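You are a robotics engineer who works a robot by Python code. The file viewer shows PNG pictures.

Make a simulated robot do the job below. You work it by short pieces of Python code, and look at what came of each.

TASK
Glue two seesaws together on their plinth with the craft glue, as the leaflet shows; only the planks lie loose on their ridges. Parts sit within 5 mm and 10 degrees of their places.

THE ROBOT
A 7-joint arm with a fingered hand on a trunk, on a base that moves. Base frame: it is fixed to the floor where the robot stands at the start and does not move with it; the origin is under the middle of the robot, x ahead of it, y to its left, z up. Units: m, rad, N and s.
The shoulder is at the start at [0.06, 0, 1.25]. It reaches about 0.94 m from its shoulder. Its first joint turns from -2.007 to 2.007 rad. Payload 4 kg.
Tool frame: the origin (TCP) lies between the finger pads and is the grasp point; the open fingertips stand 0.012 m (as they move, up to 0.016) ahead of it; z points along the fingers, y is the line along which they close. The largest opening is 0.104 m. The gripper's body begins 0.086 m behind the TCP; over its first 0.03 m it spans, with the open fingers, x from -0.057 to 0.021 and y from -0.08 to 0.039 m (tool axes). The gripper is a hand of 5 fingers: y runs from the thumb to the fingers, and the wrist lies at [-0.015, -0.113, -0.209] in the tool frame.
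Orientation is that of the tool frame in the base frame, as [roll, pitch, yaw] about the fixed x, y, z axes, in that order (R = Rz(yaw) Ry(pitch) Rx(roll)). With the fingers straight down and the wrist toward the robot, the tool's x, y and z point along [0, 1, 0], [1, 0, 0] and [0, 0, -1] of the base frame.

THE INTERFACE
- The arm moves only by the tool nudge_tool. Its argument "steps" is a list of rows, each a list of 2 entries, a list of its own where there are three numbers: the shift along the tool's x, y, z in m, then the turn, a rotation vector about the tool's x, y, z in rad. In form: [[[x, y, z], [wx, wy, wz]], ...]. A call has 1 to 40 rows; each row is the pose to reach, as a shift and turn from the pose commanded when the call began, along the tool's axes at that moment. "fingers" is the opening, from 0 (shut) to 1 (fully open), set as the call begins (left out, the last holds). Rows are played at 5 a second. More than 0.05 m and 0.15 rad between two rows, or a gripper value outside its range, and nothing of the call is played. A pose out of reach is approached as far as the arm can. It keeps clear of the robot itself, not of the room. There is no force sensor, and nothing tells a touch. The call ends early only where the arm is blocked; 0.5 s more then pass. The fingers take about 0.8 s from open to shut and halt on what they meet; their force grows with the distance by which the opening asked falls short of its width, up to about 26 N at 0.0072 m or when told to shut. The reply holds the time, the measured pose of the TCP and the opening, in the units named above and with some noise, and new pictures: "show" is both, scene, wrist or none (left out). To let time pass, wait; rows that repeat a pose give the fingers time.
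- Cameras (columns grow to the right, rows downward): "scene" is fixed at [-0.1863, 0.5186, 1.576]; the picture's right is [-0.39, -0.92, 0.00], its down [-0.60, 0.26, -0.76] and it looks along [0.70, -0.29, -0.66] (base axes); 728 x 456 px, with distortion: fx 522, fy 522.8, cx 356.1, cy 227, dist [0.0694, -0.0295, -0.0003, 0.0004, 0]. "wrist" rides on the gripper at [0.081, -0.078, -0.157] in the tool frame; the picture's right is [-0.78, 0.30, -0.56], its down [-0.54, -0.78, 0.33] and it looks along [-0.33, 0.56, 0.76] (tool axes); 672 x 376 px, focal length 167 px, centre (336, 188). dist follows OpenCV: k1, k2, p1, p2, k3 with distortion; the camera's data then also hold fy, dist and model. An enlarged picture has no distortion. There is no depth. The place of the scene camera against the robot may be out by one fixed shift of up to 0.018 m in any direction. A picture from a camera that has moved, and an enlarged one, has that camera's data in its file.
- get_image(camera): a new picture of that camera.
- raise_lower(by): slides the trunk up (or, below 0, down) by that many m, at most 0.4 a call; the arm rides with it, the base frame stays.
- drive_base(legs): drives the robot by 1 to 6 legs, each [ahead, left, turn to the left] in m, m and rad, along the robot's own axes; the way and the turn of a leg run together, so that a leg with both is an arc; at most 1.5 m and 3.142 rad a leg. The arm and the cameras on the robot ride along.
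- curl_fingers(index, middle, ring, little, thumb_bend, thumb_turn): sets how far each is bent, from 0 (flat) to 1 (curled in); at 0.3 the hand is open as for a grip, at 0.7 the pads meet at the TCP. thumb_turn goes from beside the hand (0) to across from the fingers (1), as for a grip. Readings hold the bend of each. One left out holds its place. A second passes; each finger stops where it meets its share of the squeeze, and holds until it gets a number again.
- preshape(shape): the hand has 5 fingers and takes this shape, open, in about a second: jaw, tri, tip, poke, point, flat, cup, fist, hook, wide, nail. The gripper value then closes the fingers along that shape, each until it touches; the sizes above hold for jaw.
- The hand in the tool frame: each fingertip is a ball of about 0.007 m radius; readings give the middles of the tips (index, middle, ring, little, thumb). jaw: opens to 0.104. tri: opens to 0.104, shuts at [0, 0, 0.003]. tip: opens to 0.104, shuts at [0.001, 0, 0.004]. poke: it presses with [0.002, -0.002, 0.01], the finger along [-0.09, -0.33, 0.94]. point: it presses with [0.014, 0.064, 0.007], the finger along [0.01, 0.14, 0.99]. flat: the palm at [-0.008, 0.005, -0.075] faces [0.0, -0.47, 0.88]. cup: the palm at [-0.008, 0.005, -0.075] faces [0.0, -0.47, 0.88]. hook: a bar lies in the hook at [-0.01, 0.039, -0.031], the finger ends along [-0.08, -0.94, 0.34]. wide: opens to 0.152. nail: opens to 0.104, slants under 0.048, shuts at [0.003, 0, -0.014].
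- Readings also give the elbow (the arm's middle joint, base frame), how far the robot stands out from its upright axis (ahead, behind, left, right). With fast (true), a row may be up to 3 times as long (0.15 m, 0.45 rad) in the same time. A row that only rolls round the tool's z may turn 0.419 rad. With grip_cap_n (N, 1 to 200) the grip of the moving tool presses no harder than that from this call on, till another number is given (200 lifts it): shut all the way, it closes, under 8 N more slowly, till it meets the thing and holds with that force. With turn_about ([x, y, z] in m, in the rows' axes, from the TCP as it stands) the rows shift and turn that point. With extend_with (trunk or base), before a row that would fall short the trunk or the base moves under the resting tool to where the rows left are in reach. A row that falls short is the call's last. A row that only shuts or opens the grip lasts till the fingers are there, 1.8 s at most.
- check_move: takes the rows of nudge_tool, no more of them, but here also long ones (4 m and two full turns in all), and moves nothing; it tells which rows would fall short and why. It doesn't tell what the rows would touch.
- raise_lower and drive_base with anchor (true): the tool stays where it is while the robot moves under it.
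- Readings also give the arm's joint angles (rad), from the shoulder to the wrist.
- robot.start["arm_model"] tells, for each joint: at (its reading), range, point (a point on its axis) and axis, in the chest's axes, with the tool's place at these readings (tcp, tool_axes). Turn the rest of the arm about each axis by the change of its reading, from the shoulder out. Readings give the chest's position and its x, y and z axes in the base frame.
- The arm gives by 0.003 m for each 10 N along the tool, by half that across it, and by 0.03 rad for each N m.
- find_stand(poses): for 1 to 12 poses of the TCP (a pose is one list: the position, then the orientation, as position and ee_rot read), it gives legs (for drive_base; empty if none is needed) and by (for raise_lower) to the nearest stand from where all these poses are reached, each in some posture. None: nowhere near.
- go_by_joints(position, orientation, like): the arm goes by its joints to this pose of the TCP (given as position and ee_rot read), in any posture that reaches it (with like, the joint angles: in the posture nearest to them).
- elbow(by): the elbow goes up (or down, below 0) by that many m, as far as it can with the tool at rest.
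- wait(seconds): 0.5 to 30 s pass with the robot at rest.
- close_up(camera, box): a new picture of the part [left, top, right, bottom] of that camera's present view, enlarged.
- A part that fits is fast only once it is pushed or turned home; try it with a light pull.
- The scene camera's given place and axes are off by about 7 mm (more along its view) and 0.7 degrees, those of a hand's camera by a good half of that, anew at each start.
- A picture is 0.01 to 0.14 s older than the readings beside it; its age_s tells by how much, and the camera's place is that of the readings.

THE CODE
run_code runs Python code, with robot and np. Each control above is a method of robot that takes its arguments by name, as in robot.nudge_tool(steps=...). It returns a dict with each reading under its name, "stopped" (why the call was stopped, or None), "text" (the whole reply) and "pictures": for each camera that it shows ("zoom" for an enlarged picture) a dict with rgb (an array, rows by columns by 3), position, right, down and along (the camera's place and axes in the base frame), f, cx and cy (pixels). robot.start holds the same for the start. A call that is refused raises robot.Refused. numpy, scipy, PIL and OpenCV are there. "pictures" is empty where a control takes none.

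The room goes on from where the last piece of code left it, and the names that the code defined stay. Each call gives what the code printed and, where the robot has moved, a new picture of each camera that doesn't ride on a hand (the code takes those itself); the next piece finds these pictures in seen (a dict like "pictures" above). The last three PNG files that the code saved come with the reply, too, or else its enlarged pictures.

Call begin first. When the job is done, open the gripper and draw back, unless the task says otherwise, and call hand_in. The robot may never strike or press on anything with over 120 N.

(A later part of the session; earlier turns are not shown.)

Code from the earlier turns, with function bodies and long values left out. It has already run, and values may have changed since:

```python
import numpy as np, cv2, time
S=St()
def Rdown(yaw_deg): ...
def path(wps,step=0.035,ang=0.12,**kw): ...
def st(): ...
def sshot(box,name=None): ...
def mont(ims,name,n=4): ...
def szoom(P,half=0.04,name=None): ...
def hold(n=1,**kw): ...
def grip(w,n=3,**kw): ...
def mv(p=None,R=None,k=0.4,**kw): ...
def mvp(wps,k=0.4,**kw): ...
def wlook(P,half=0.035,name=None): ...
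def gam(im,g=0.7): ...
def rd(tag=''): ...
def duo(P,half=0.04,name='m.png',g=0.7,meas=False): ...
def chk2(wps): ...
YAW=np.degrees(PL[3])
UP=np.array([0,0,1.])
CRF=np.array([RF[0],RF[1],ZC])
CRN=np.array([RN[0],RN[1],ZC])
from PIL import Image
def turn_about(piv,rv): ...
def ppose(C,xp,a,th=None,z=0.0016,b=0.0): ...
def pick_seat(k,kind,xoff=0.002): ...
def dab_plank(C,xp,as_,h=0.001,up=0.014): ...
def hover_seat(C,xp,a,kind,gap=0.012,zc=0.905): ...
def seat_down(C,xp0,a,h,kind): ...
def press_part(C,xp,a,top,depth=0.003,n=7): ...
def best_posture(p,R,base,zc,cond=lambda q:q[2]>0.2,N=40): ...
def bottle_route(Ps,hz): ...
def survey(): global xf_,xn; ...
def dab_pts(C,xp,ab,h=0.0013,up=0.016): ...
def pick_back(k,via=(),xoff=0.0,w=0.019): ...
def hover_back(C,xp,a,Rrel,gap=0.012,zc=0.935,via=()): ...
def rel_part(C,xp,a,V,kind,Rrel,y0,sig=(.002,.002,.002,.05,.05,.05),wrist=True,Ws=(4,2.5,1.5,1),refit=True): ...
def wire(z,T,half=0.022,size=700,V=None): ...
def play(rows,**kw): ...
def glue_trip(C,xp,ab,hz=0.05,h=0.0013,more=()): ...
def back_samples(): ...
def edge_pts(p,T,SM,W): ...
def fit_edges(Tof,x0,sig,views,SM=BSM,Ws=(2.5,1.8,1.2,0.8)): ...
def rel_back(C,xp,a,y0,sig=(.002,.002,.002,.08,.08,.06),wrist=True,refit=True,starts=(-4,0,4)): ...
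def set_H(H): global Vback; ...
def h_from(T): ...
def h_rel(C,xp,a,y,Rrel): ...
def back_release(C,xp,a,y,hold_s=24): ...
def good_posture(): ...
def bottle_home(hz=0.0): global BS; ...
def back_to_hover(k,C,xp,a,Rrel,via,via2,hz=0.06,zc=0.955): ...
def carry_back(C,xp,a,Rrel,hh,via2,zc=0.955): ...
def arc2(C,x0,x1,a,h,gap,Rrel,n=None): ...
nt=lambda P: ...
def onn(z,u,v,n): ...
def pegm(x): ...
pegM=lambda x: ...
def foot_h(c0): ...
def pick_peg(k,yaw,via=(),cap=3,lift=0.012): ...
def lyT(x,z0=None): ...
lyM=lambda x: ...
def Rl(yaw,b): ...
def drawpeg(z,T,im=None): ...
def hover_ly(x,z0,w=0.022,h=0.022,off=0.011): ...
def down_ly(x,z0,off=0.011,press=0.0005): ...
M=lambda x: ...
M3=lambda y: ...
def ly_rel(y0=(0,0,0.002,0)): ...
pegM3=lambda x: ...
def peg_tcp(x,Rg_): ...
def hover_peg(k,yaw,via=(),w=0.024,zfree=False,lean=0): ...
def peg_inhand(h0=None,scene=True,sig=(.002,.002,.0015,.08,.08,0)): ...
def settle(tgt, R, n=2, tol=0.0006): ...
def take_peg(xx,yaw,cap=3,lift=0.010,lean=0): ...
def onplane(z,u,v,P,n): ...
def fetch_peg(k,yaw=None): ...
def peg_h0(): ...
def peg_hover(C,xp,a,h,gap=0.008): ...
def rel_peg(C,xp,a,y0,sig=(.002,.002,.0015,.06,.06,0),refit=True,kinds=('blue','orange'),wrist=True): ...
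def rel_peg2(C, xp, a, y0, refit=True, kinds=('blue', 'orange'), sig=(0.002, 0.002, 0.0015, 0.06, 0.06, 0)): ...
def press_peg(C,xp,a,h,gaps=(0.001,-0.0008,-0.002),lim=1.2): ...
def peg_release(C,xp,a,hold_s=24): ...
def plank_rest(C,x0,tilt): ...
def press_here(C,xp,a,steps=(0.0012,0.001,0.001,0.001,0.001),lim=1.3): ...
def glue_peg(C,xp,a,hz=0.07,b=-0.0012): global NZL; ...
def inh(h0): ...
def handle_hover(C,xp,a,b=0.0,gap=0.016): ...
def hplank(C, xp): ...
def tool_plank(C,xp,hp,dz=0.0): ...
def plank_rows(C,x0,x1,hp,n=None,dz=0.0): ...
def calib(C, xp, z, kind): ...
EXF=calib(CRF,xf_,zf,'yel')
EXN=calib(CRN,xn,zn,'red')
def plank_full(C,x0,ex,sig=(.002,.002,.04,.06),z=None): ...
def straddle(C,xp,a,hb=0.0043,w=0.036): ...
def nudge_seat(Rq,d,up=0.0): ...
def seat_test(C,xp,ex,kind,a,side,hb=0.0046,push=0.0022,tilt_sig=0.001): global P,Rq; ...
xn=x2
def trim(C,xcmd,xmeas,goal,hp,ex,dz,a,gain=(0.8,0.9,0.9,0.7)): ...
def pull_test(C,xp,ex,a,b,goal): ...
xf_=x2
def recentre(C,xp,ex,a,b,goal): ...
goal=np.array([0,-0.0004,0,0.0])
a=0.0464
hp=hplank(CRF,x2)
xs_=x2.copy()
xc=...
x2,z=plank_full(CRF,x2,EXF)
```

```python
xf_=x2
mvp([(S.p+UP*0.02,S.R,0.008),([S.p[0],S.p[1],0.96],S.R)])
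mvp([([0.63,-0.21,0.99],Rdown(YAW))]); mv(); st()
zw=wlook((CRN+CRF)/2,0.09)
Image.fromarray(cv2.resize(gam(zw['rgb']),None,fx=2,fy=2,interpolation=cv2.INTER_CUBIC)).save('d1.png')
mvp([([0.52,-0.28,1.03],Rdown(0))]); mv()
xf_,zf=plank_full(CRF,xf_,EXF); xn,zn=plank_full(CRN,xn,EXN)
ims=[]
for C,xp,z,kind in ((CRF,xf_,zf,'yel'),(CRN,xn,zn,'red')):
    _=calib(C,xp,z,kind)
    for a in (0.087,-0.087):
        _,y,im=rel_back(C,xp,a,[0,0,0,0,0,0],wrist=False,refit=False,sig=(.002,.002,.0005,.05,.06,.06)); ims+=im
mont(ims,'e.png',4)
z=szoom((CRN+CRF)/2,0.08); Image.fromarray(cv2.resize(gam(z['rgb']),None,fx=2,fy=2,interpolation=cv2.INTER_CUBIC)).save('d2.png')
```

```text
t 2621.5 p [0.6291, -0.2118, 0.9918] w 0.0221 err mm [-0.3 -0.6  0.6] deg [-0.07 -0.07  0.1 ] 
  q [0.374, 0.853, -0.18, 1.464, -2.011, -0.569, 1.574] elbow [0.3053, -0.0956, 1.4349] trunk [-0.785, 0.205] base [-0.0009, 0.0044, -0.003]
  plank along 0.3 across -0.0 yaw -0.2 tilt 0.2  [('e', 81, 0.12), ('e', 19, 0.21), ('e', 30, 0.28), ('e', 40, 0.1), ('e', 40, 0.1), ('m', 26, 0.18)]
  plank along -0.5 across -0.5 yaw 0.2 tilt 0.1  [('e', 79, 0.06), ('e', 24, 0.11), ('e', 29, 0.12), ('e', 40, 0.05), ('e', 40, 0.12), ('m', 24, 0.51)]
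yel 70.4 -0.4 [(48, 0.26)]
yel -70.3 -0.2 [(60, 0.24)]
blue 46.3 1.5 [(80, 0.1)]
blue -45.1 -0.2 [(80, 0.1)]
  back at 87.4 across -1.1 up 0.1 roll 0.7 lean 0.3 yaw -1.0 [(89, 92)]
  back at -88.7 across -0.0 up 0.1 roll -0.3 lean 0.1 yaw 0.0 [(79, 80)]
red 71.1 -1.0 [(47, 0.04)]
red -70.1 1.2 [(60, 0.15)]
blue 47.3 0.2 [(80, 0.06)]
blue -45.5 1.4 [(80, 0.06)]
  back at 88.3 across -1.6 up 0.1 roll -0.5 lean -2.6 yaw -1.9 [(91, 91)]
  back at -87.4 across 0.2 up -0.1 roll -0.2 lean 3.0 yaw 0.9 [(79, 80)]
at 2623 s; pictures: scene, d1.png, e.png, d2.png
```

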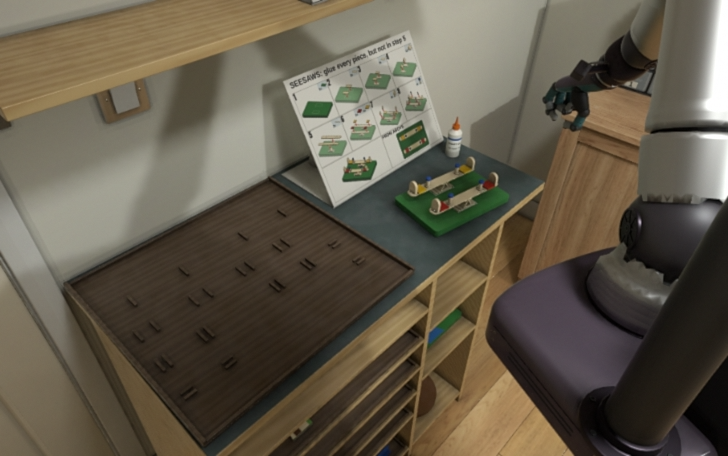

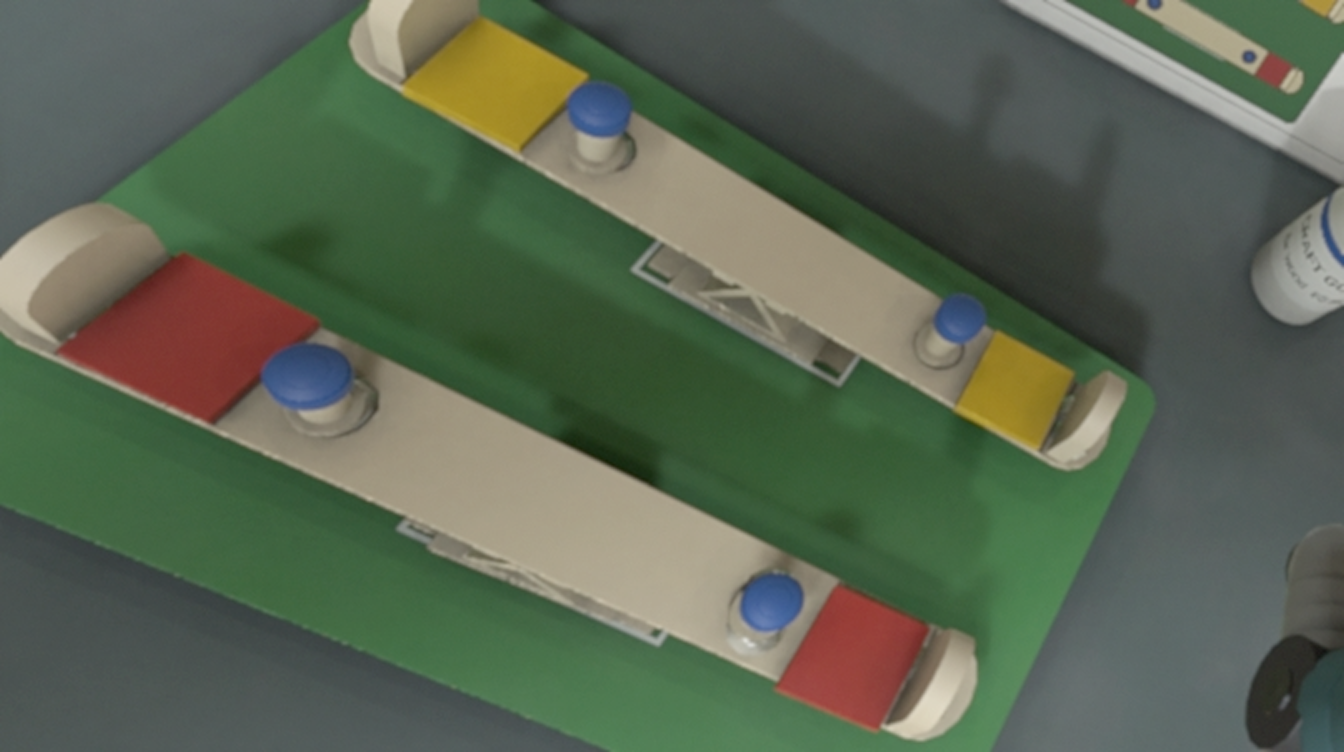

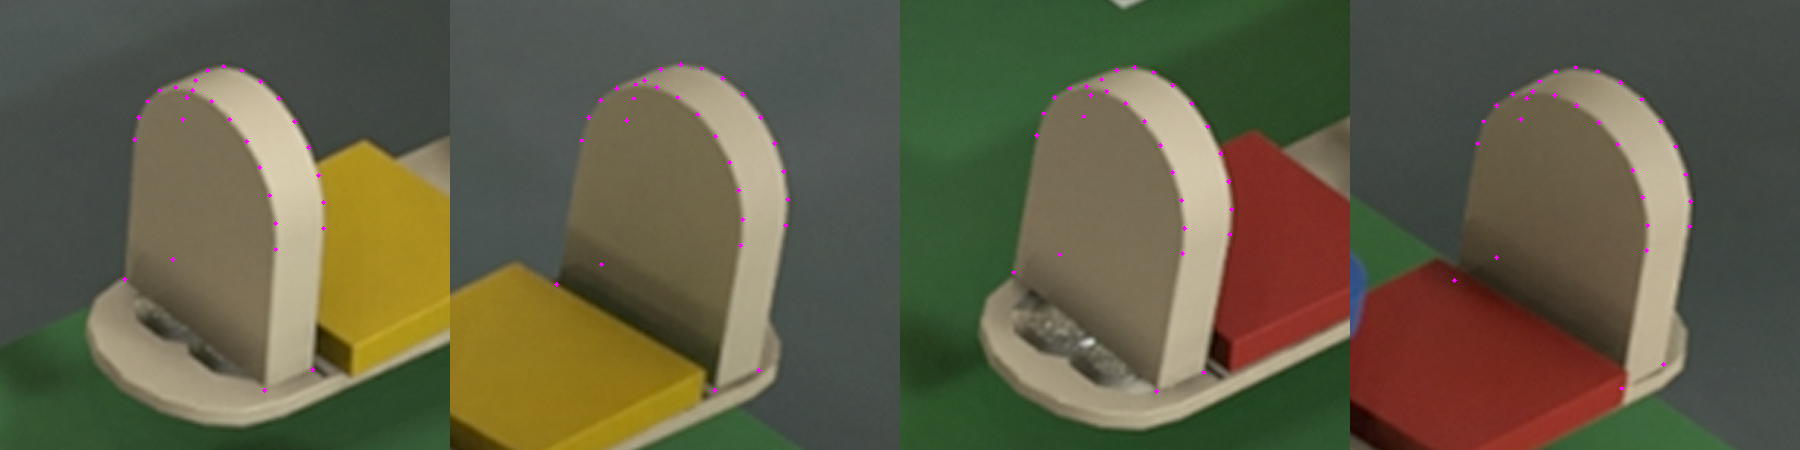

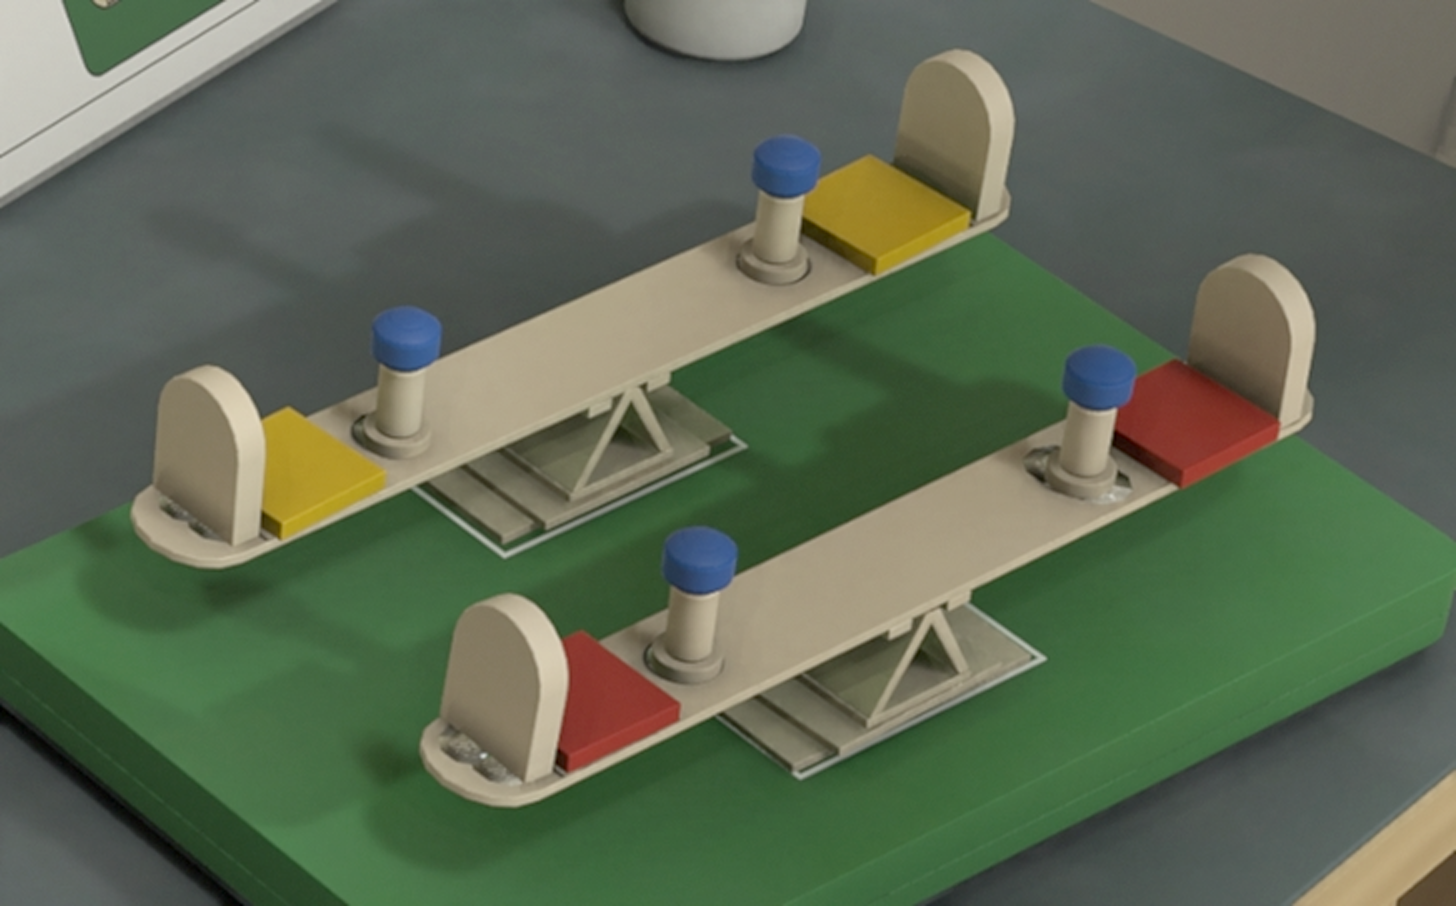

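```python
w=[([0.45,-0.25,1.08],Rdown(0))]; t=chk2(w); print(t[:60])
mvp(w); S.r=robot.preshape(shape='jaw'); hold(4,fingers=1.0,grip_cap_n=200); st()
for i in range(8): S.r=robot.wait(seconds=30)
xf_,zf=plank_full(CRF,xf_,EXF); xn,zn=plank_full(CRN,xn,EXN)
zl=sshot([280,25,450,210],None); zl2=sshot([325,110,445,200],None); zt=sshot([50,160,430,456],None); z=szoom((CRN+CRF)/2,0.1)
mont([gam(zl['rgb']),gam(zl2['rgb']),gam(zt['rgb']),gam(z['rgb'])],'e.png',2)
```

```text
every row is in reach
t 2626.4 p [0.452, -0.251, 1.0804] w 0.096 err mm [ 1.2 -0.6  0.1] deg [ 0.05  0.1  -0.1 ] 
  q [0.518, 0.394, -0.295, 1.946, -2.03, -0.611, 1.491] elbow [0.1749, -0.0646, 1.5302] trunk [-0.785, 0.205] base [-0.0009, 0.0044, -0.003]
  plank along 0.2 across -0.0 yaw -0.2 tilt 0.2  [('e', 79, 0.12), ('e', 18, 0.24), ('e', 30, 0.25), ('e', 40, 0.11), ('e', 40, 0.11), ('m', 24, 0.18)]
  plank along -0.5 across -0.5 yaw 0.2 tilt 0.1  [('e', 79, 0.05), ('e', 23, 0.12), ('e', 30, 0.12), ('e', 40, 0.06), ('e', 40, 0.11), ('m', 23, 0.47)]
at 2871 s; pictures: scene, e.png
```

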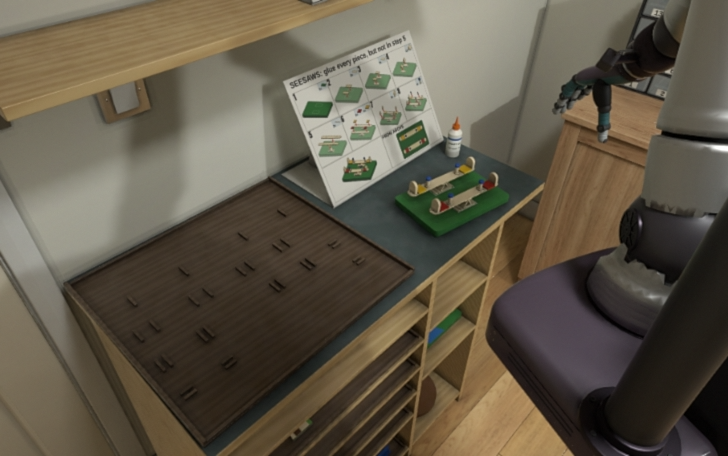

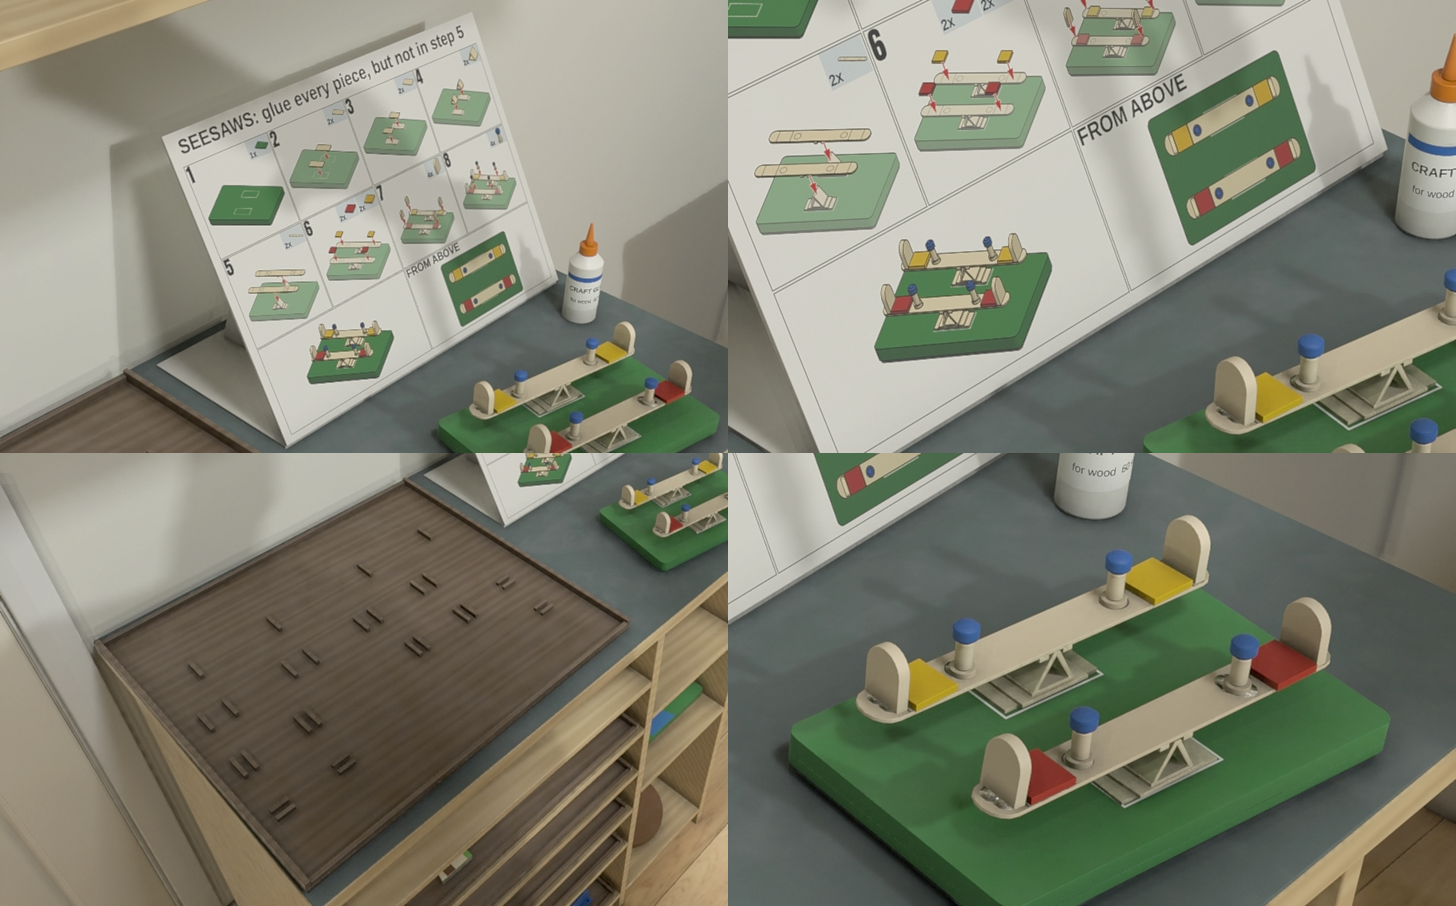

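Request:
hand_in()

```text
Handed in.
```

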